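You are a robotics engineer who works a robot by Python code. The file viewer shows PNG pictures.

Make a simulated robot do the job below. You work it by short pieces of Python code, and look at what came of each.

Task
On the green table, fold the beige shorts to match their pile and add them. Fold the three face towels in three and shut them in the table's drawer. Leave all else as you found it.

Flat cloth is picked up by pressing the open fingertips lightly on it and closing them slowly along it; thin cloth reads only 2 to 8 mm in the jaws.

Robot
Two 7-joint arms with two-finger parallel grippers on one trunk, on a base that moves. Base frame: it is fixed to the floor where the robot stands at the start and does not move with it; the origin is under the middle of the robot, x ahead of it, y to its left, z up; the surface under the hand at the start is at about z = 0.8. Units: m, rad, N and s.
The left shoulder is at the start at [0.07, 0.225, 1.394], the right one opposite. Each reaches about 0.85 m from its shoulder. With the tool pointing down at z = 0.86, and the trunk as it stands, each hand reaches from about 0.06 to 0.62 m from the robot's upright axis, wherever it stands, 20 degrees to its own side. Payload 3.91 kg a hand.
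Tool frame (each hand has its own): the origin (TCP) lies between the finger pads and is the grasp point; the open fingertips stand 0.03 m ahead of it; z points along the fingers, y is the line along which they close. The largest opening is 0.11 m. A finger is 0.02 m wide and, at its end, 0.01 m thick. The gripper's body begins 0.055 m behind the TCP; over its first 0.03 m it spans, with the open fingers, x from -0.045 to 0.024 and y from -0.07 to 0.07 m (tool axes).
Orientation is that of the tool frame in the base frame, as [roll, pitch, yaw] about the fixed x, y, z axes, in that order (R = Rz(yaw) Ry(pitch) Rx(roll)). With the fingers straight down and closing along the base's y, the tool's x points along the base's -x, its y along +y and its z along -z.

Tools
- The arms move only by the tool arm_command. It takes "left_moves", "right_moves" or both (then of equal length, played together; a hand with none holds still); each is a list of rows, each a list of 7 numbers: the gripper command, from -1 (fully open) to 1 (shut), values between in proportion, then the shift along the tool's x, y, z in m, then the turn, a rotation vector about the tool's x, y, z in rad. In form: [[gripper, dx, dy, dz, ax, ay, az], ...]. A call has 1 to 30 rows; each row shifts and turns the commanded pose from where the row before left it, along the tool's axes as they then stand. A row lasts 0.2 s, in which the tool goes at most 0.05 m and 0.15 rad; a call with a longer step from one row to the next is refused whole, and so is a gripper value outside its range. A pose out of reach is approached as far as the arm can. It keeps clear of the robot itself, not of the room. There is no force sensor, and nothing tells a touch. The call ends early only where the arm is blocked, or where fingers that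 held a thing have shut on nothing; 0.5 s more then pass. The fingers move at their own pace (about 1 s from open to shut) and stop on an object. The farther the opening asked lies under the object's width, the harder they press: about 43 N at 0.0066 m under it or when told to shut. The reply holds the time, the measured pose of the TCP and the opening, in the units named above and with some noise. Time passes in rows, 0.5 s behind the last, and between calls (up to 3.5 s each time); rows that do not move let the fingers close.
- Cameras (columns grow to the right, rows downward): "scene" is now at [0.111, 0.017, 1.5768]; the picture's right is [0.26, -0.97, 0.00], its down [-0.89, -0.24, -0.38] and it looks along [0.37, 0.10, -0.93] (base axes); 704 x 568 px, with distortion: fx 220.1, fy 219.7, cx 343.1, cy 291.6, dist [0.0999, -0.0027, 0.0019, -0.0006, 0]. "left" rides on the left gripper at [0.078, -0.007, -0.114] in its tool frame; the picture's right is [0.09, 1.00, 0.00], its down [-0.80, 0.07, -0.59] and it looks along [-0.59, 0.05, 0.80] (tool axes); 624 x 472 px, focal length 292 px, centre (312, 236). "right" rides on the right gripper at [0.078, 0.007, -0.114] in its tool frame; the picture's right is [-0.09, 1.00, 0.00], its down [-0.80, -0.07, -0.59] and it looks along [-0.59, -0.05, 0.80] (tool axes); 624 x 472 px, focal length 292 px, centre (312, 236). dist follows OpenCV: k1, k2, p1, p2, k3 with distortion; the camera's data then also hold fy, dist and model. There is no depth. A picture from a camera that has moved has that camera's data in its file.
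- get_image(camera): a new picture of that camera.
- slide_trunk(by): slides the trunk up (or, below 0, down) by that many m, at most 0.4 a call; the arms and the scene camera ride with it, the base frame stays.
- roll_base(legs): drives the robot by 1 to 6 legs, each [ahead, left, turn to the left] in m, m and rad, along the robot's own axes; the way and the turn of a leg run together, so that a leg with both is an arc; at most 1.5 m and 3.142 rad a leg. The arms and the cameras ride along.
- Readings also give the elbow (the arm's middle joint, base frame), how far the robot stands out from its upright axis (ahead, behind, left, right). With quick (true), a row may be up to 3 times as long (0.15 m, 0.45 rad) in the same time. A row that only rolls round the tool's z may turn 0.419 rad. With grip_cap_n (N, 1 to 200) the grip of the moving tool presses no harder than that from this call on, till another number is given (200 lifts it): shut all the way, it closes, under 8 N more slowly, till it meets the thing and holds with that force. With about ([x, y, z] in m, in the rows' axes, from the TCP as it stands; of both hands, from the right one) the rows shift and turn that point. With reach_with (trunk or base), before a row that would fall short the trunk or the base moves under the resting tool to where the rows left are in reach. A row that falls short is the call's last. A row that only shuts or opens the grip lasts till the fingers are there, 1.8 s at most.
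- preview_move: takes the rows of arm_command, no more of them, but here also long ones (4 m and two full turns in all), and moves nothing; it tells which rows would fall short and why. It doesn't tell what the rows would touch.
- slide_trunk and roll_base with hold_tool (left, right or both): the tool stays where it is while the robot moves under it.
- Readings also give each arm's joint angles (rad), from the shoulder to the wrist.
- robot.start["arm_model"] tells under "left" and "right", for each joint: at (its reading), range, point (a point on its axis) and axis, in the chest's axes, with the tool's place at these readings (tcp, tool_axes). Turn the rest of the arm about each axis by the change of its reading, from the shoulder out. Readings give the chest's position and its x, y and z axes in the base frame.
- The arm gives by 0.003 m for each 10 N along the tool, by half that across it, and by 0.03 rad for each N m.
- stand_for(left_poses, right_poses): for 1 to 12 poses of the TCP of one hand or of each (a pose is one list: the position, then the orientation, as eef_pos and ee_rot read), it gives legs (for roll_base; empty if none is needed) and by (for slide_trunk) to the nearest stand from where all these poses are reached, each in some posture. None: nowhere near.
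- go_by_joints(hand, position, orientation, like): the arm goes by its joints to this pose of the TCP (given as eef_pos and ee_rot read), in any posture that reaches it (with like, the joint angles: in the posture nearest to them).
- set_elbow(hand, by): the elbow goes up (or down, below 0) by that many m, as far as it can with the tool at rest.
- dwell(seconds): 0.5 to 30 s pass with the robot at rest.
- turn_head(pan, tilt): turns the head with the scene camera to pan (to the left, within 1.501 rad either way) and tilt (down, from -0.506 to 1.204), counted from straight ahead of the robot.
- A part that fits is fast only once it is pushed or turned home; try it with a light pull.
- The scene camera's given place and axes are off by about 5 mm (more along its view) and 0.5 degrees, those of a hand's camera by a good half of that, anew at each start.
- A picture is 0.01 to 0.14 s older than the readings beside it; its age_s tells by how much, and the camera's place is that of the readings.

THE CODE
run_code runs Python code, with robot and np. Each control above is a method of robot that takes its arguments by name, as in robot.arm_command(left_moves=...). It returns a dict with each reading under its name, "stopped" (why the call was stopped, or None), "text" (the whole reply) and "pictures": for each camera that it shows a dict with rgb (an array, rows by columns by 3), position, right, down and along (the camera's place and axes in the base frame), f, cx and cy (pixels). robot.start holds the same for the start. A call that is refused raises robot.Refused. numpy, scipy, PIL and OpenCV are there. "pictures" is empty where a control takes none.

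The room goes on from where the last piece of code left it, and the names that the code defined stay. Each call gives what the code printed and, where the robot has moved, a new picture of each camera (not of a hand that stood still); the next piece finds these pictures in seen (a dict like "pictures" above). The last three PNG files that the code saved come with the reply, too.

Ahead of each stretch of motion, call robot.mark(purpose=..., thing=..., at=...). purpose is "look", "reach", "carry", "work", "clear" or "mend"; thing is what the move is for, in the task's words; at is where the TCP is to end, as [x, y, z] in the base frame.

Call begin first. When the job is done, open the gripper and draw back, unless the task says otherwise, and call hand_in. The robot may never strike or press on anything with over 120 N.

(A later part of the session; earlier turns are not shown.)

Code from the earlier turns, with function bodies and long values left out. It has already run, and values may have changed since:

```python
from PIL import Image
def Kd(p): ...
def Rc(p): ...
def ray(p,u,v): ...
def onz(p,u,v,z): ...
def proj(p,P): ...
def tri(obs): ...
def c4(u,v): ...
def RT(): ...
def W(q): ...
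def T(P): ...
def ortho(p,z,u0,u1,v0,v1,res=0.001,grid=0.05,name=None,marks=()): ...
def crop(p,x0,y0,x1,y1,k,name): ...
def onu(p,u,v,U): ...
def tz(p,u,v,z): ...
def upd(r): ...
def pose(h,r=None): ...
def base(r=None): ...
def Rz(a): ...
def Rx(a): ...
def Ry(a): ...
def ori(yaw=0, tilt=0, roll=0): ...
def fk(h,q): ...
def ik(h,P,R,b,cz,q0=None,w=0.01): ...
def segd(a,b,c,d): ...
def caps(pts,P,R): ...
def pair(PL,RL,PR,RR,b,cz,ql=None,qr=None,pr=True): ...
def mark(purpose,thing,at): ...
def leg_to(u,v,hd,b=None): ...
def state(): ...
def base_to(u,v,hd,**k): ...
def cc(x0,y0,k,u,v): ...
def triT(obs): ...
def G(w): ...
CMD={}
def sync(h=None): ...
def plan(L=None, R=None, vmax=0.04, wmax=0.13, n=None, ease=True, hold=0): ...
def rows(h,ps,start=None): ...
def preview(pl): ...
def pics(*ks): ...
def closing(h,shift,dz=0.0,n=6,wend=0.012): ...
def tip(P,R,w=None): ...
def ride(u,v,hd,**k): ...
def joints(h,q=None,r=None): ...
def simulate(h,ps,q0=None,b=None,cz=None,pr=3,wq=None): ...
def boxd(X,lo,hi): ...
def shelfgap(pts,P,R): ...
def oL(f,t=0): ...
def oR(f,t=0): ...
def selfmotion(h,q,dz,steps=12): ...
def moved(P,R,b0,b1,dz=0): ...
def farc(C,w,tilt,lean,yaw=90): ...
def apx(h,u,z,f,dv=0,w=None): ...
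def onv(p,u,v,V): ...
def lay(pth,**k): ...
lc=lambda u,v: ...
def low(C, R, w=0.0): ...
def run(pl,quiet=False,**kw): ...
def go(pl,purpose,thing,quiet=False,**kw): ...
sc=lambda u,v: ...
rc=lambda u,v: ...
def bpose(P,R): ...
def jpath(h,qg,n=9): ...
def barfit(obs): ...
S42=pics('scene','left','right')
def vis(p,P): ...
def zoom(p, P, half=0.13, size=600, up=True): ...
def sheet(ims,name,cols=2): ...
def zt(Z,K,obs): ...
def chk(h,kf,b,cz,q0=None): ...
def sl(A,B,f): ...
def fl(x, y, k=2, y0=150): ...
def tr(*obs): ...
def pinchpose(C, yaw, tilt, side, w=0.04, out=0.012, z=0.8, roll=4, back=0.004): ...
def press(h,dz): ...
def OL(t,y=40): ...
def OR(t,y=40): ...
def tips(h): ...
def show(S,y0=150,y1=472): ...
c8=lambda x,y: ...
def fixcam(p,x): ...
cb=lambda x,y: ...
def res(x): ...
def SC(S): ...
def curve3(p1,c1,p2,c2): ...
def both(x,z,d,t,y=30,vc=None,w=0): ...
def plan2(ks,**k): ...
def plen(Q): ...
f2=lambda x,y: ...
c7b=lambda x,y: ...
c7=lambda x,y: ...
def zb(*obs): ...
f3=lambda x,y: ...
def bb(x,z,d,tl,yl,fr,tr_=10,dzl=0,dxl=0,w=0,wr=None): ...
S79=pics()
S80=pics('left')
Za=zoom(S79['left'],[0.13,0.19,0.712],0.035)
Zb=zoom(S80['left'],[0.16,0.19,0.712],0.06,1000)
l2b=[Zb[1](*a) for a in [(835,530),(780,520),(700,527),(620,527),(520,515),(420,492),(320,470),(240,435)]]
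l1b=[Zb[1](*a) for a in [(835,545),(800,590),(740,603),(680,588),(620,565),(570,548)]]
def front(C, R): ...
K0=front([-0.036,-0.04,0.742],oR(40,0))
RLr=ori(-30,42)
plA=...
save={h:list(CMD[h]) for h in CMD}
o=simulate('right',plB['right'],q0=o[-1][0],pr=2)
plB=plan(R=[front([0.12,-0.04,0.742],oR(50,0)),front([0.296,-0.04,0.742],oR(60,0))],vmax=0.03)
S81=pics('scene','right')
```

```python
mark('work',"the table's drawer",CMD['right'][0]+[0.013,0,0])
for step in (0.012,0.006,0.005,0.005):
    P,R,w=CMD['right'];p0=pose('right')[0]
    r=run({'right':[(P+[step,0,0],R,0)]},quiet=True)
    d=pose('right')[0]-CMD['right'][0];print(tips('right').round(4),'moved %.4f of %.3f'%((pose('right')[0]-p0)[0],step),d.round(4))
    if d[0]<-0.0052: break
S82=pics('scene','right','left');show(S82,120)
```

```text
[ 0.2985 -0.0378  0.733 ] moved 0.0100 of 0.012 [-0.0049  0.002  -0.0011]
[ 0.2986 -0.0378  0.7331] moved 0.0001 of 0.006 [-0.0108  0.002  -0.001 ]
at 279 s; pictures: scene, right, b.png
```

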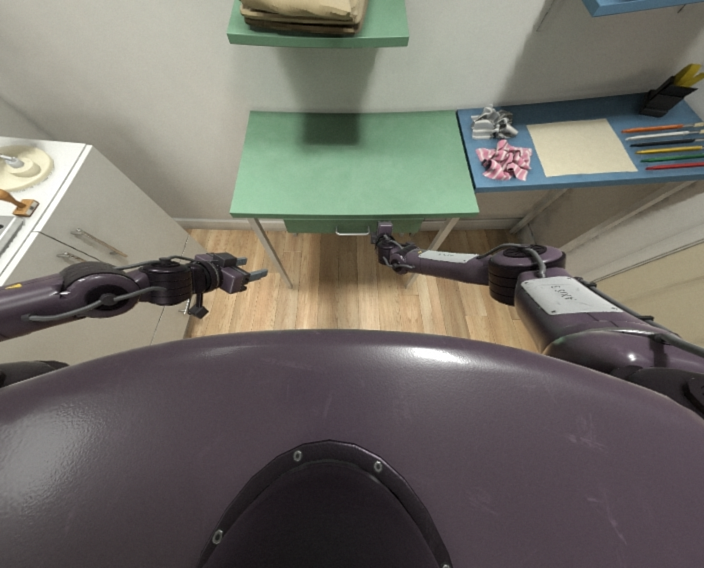

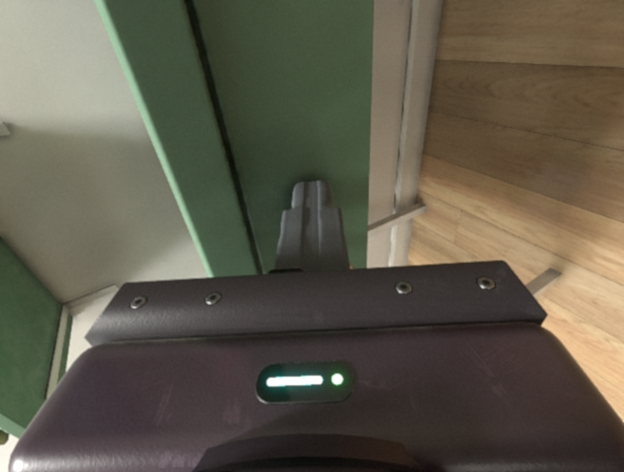

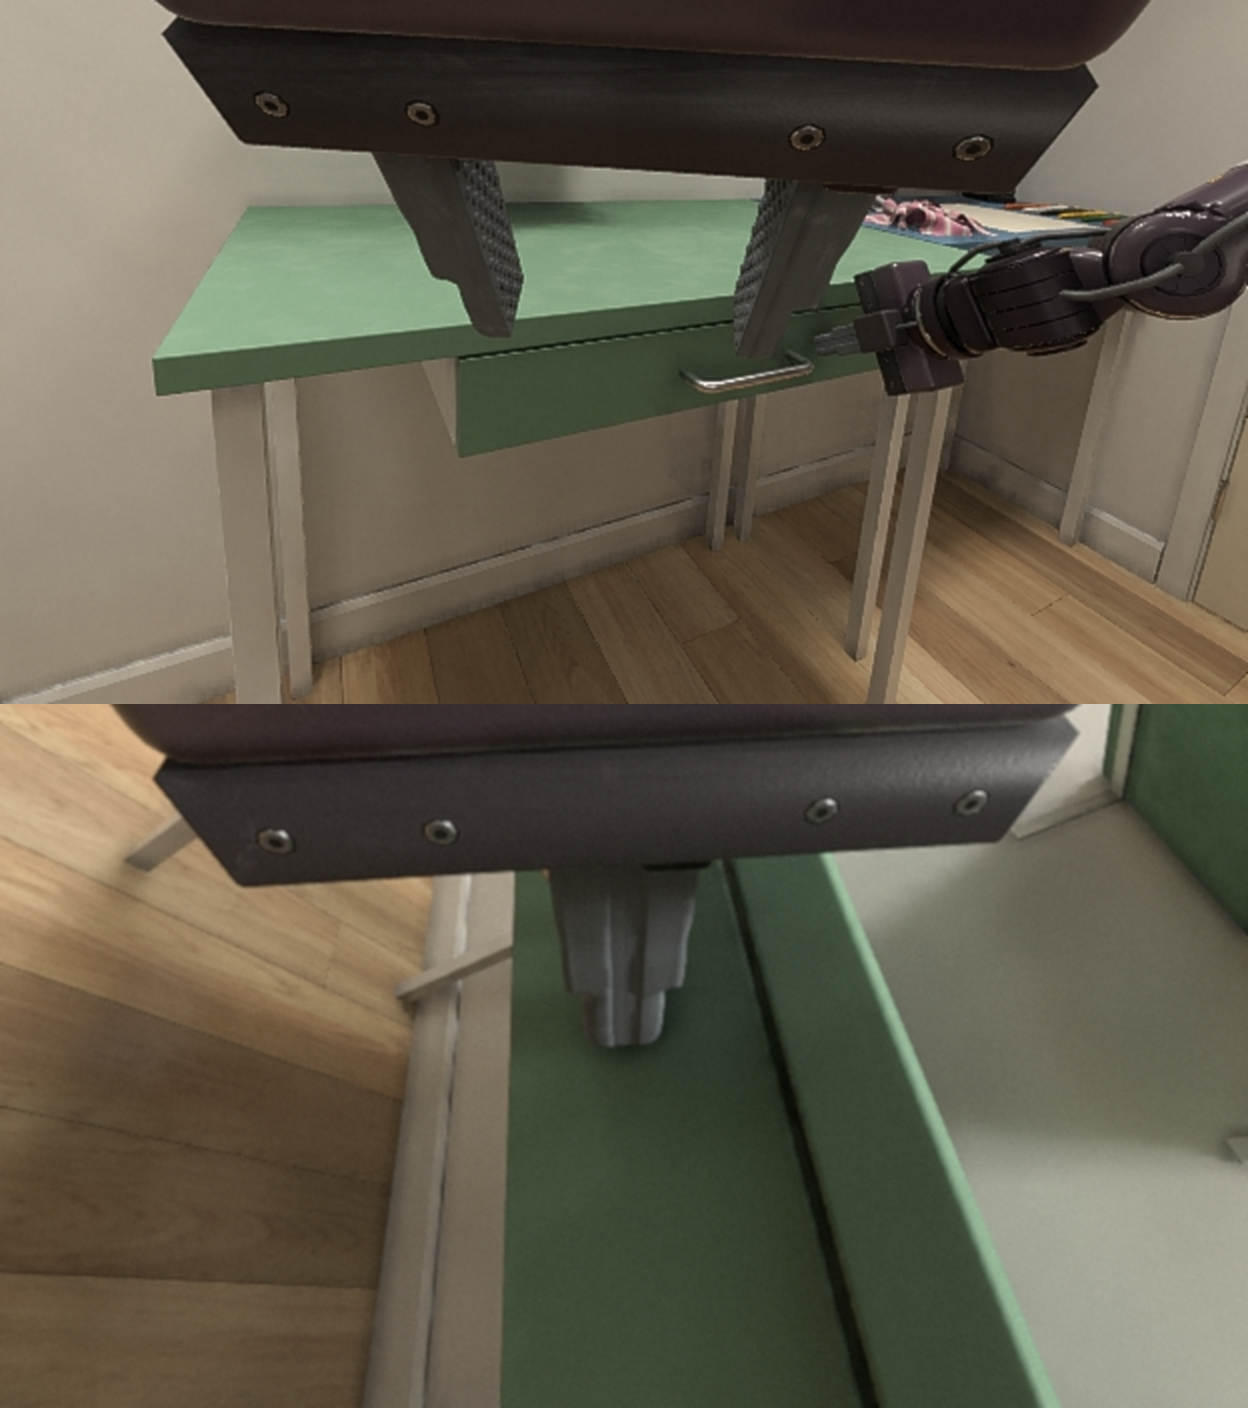

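```python
P,R,w=CMD['right'];PL,RL,wl=CMD['left']
pl=plan(R=[(P+[-0.055,0,0.012],R,0.03),(np.array([0.10,-0.14,0.86]),oR(55,0),0.11)],L=[(PL,RL,0.08),(PL,RL,0.11)],vmax=0.04)
go(pl,'clear',"the table's drawer")
S83=pics()
p=SC(S83);state()
crop(S83['scene'],200,0,520,260,4,'a.png')
sheet([zoom(S42['scene'],[0.7,0.17,1.16],0.25)[0],zoom(S83['scene'],[0.7,0.17,1.16],0.25)[0],zoom(S42['scene'],[0.65,-0.55,0.8],0.25)[0],zoom(S83['scene'],[0.65,-0.55,0.8],0.25)[0]],'b.png')
```

```text
8 rows: every row is in reach
left at [0.0028 0.3546 0.9238] dev [ 0.0002 -0.0004  0.0015] ang 0.004 w 0.1085 q [ 0.83  1.66 -1.5   2.34 -0.23 -0.32  1.32] elb [-0.33  0.63  1.26]
right at [ 0.0995 -0.1408  0.8592] dev [-0.0005 -0.0008 -0.0008] ang 0.002 w 0.1099 q [ 1.15  1.12 -2.13  2.01  0.49 -0.84 -0.13] elb [-0.19 -0.39  1.19]
t 281.2 stopped None base [-0.392  0.1  ] 0.2 chest z 1.2552
  left [0.0028 0.3546 0.9238] zax [ 0.58 -0.33 -0.74] yax [0.5  0.86 0.  ] w 0.1085 q [ 0.83  1.66 -1.5   2.34 -0.23 -0.32  1.32] elb [-0.33  0.63  1.26]
  right [ 0.0995 -0.1408  0.8592] zax [ 0.82 -0.   -0.57] yax [-0.57 -0.   -0.82] w 0.1099 q [ 1.15  1.12 -2.13  2.01  0.49 -0.84 -0.13] elb [-0.19 -0.39  1.19]
at 281 s; pictures: scene, right, left, a.png, b.png
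```

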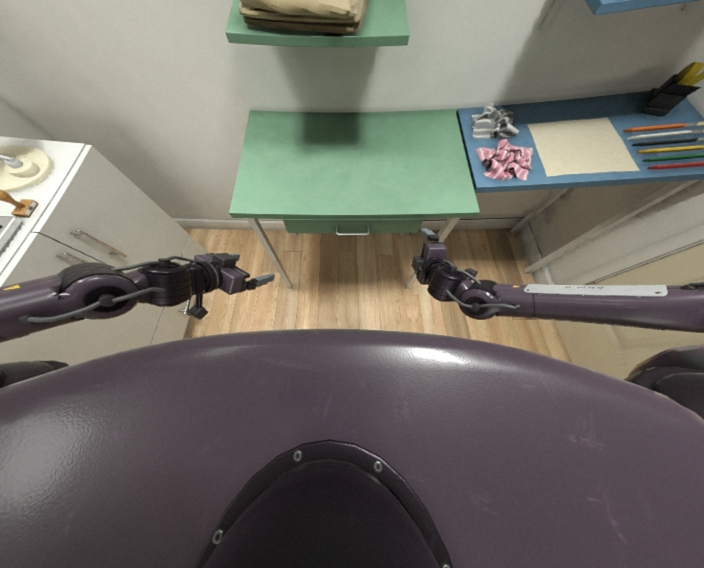

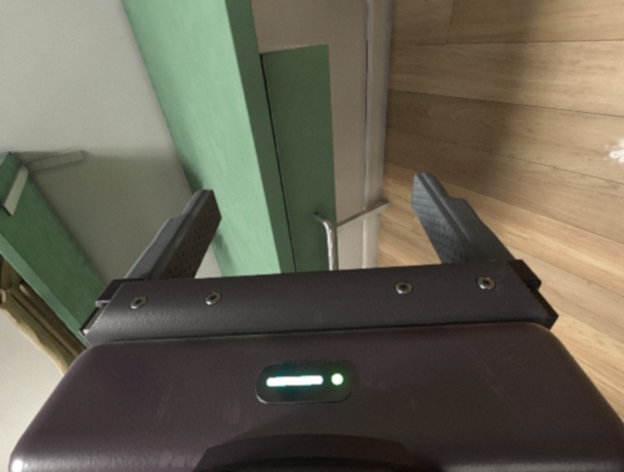

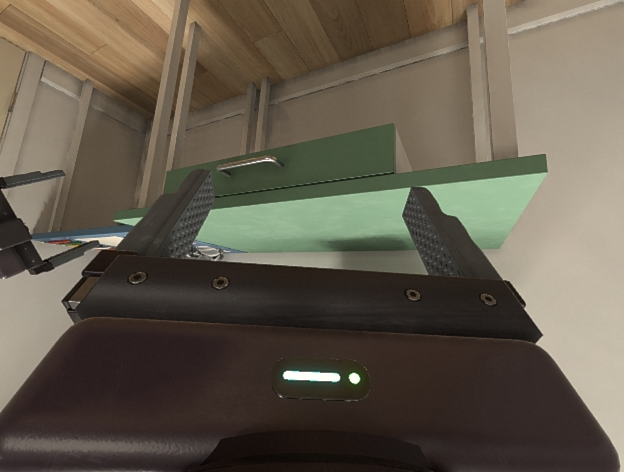

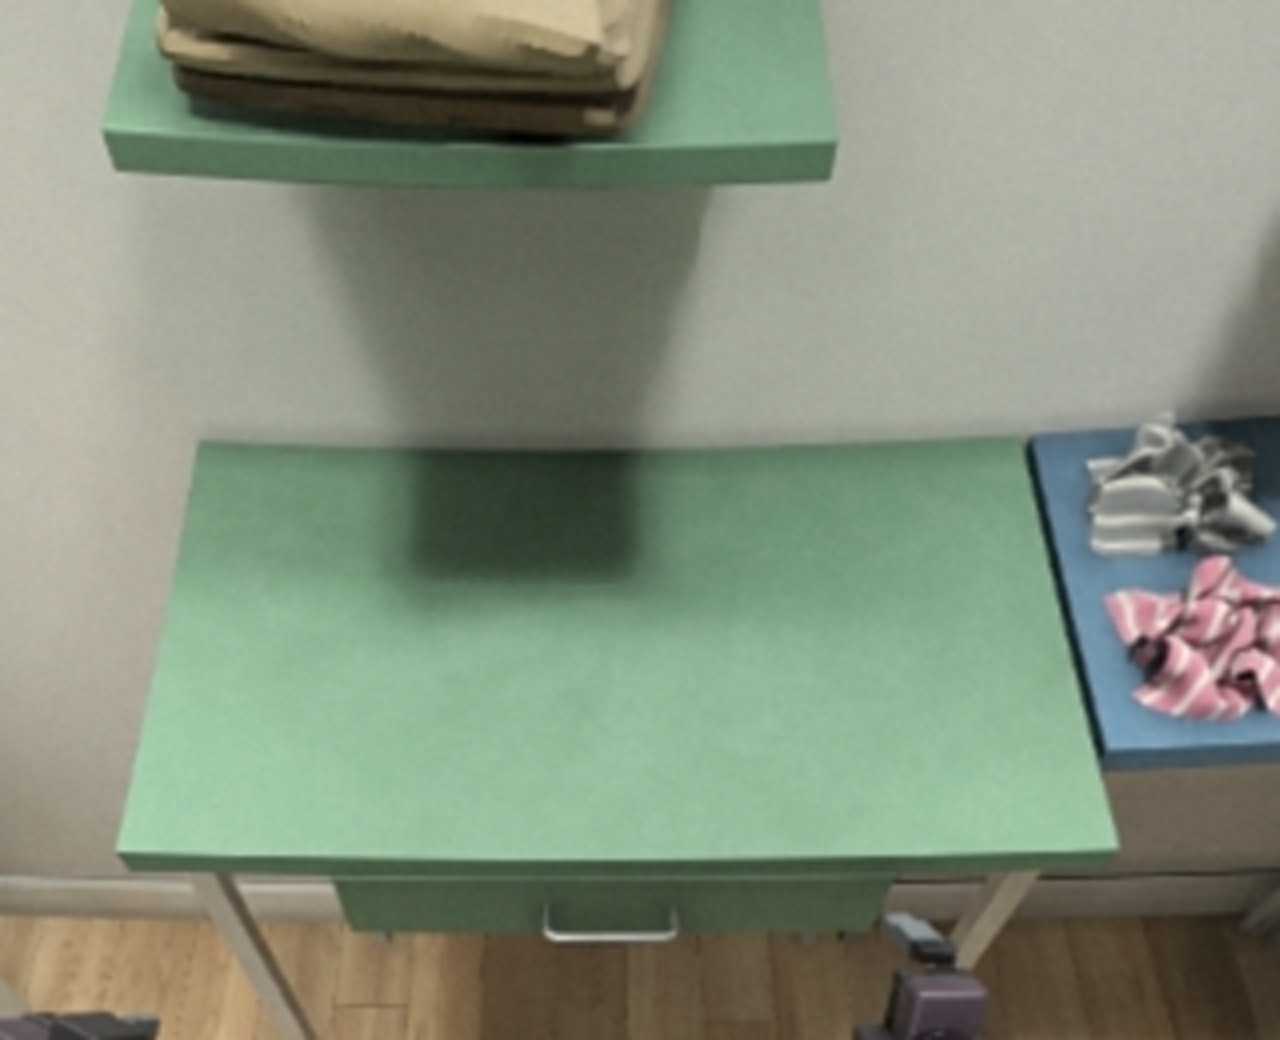

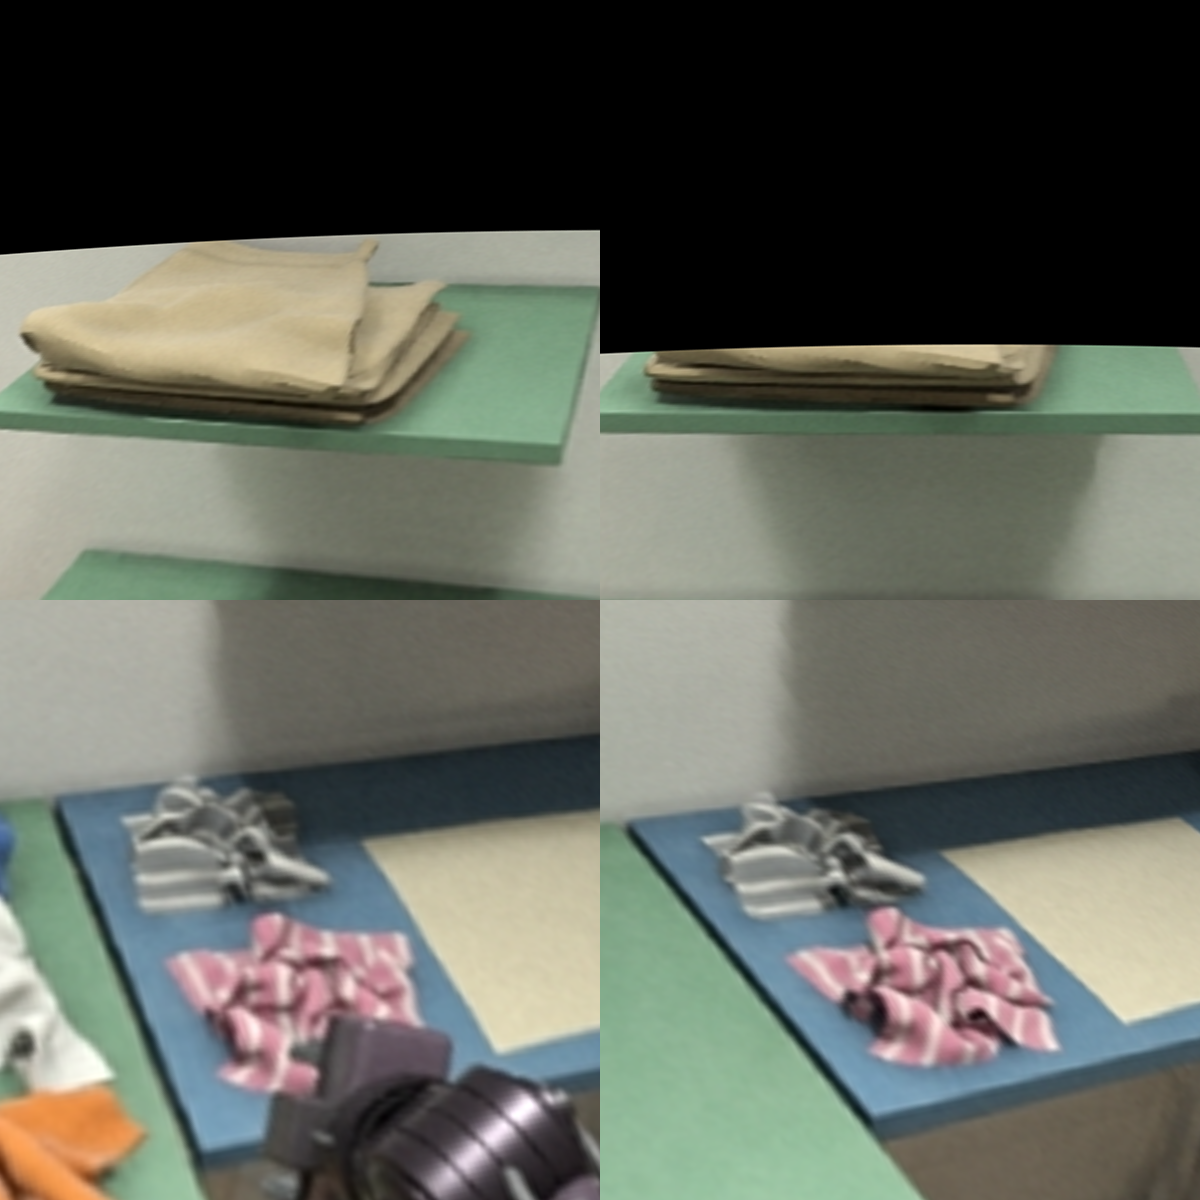

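```python
from PIL import Image
for cam in ["scene","left","right"]:
    r = robot.get_image(camera=cam)
    im = Image.fromarray(np.asarray(r["pictures"][cam]["rgb"]).astype(np.uint8))
    if cam=="scene":
        im = im.resize((im.width*2, im.height*2), Image.LANCZOS)
    im.save(f"final_{cam}.png")
print(r["text"][:1500])
```

```text
taken
at 281 s; pictures: final_scene.png, final_left.png, final_right.png
```

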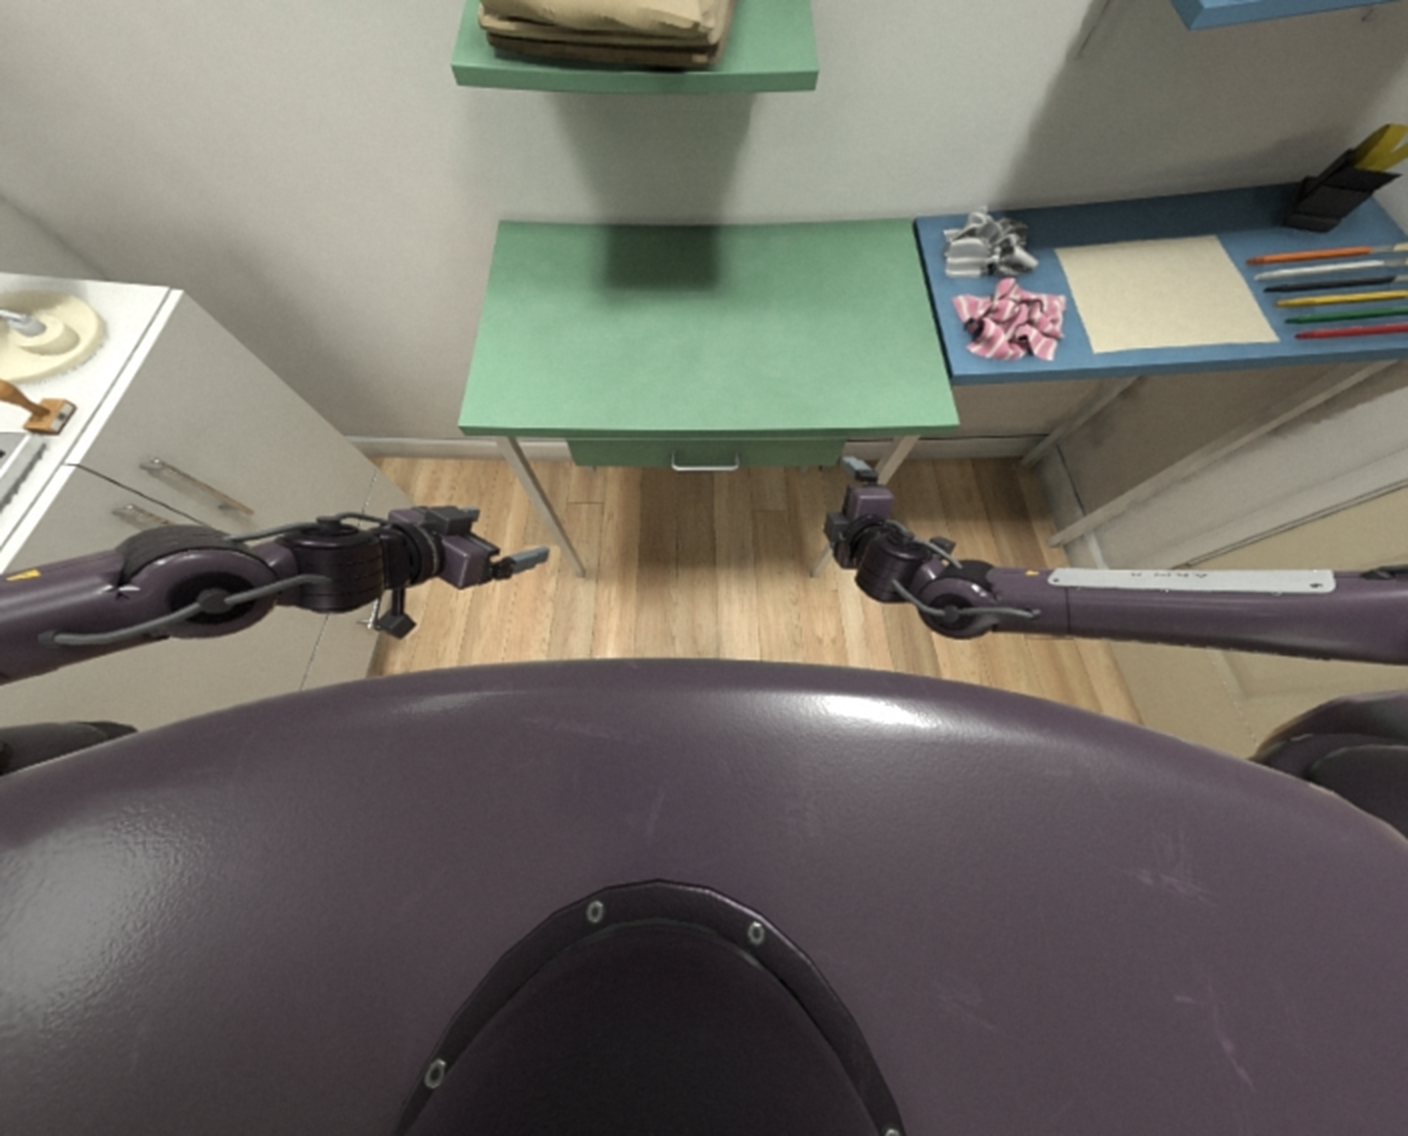

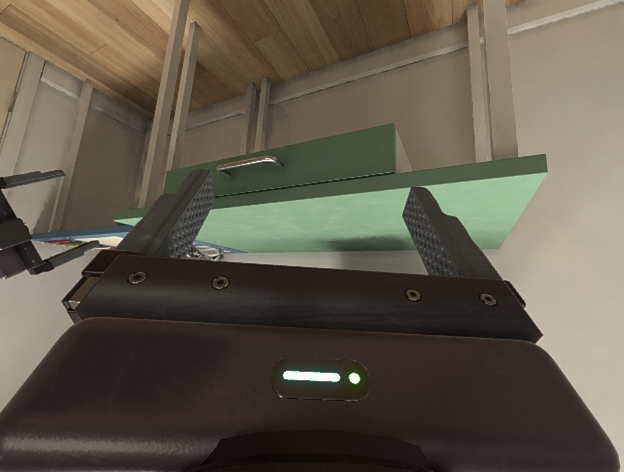

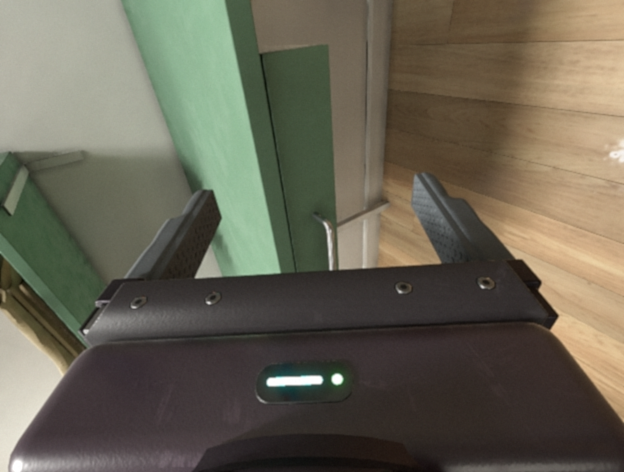

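Request:
hand_in()

```text
Handed in.
```

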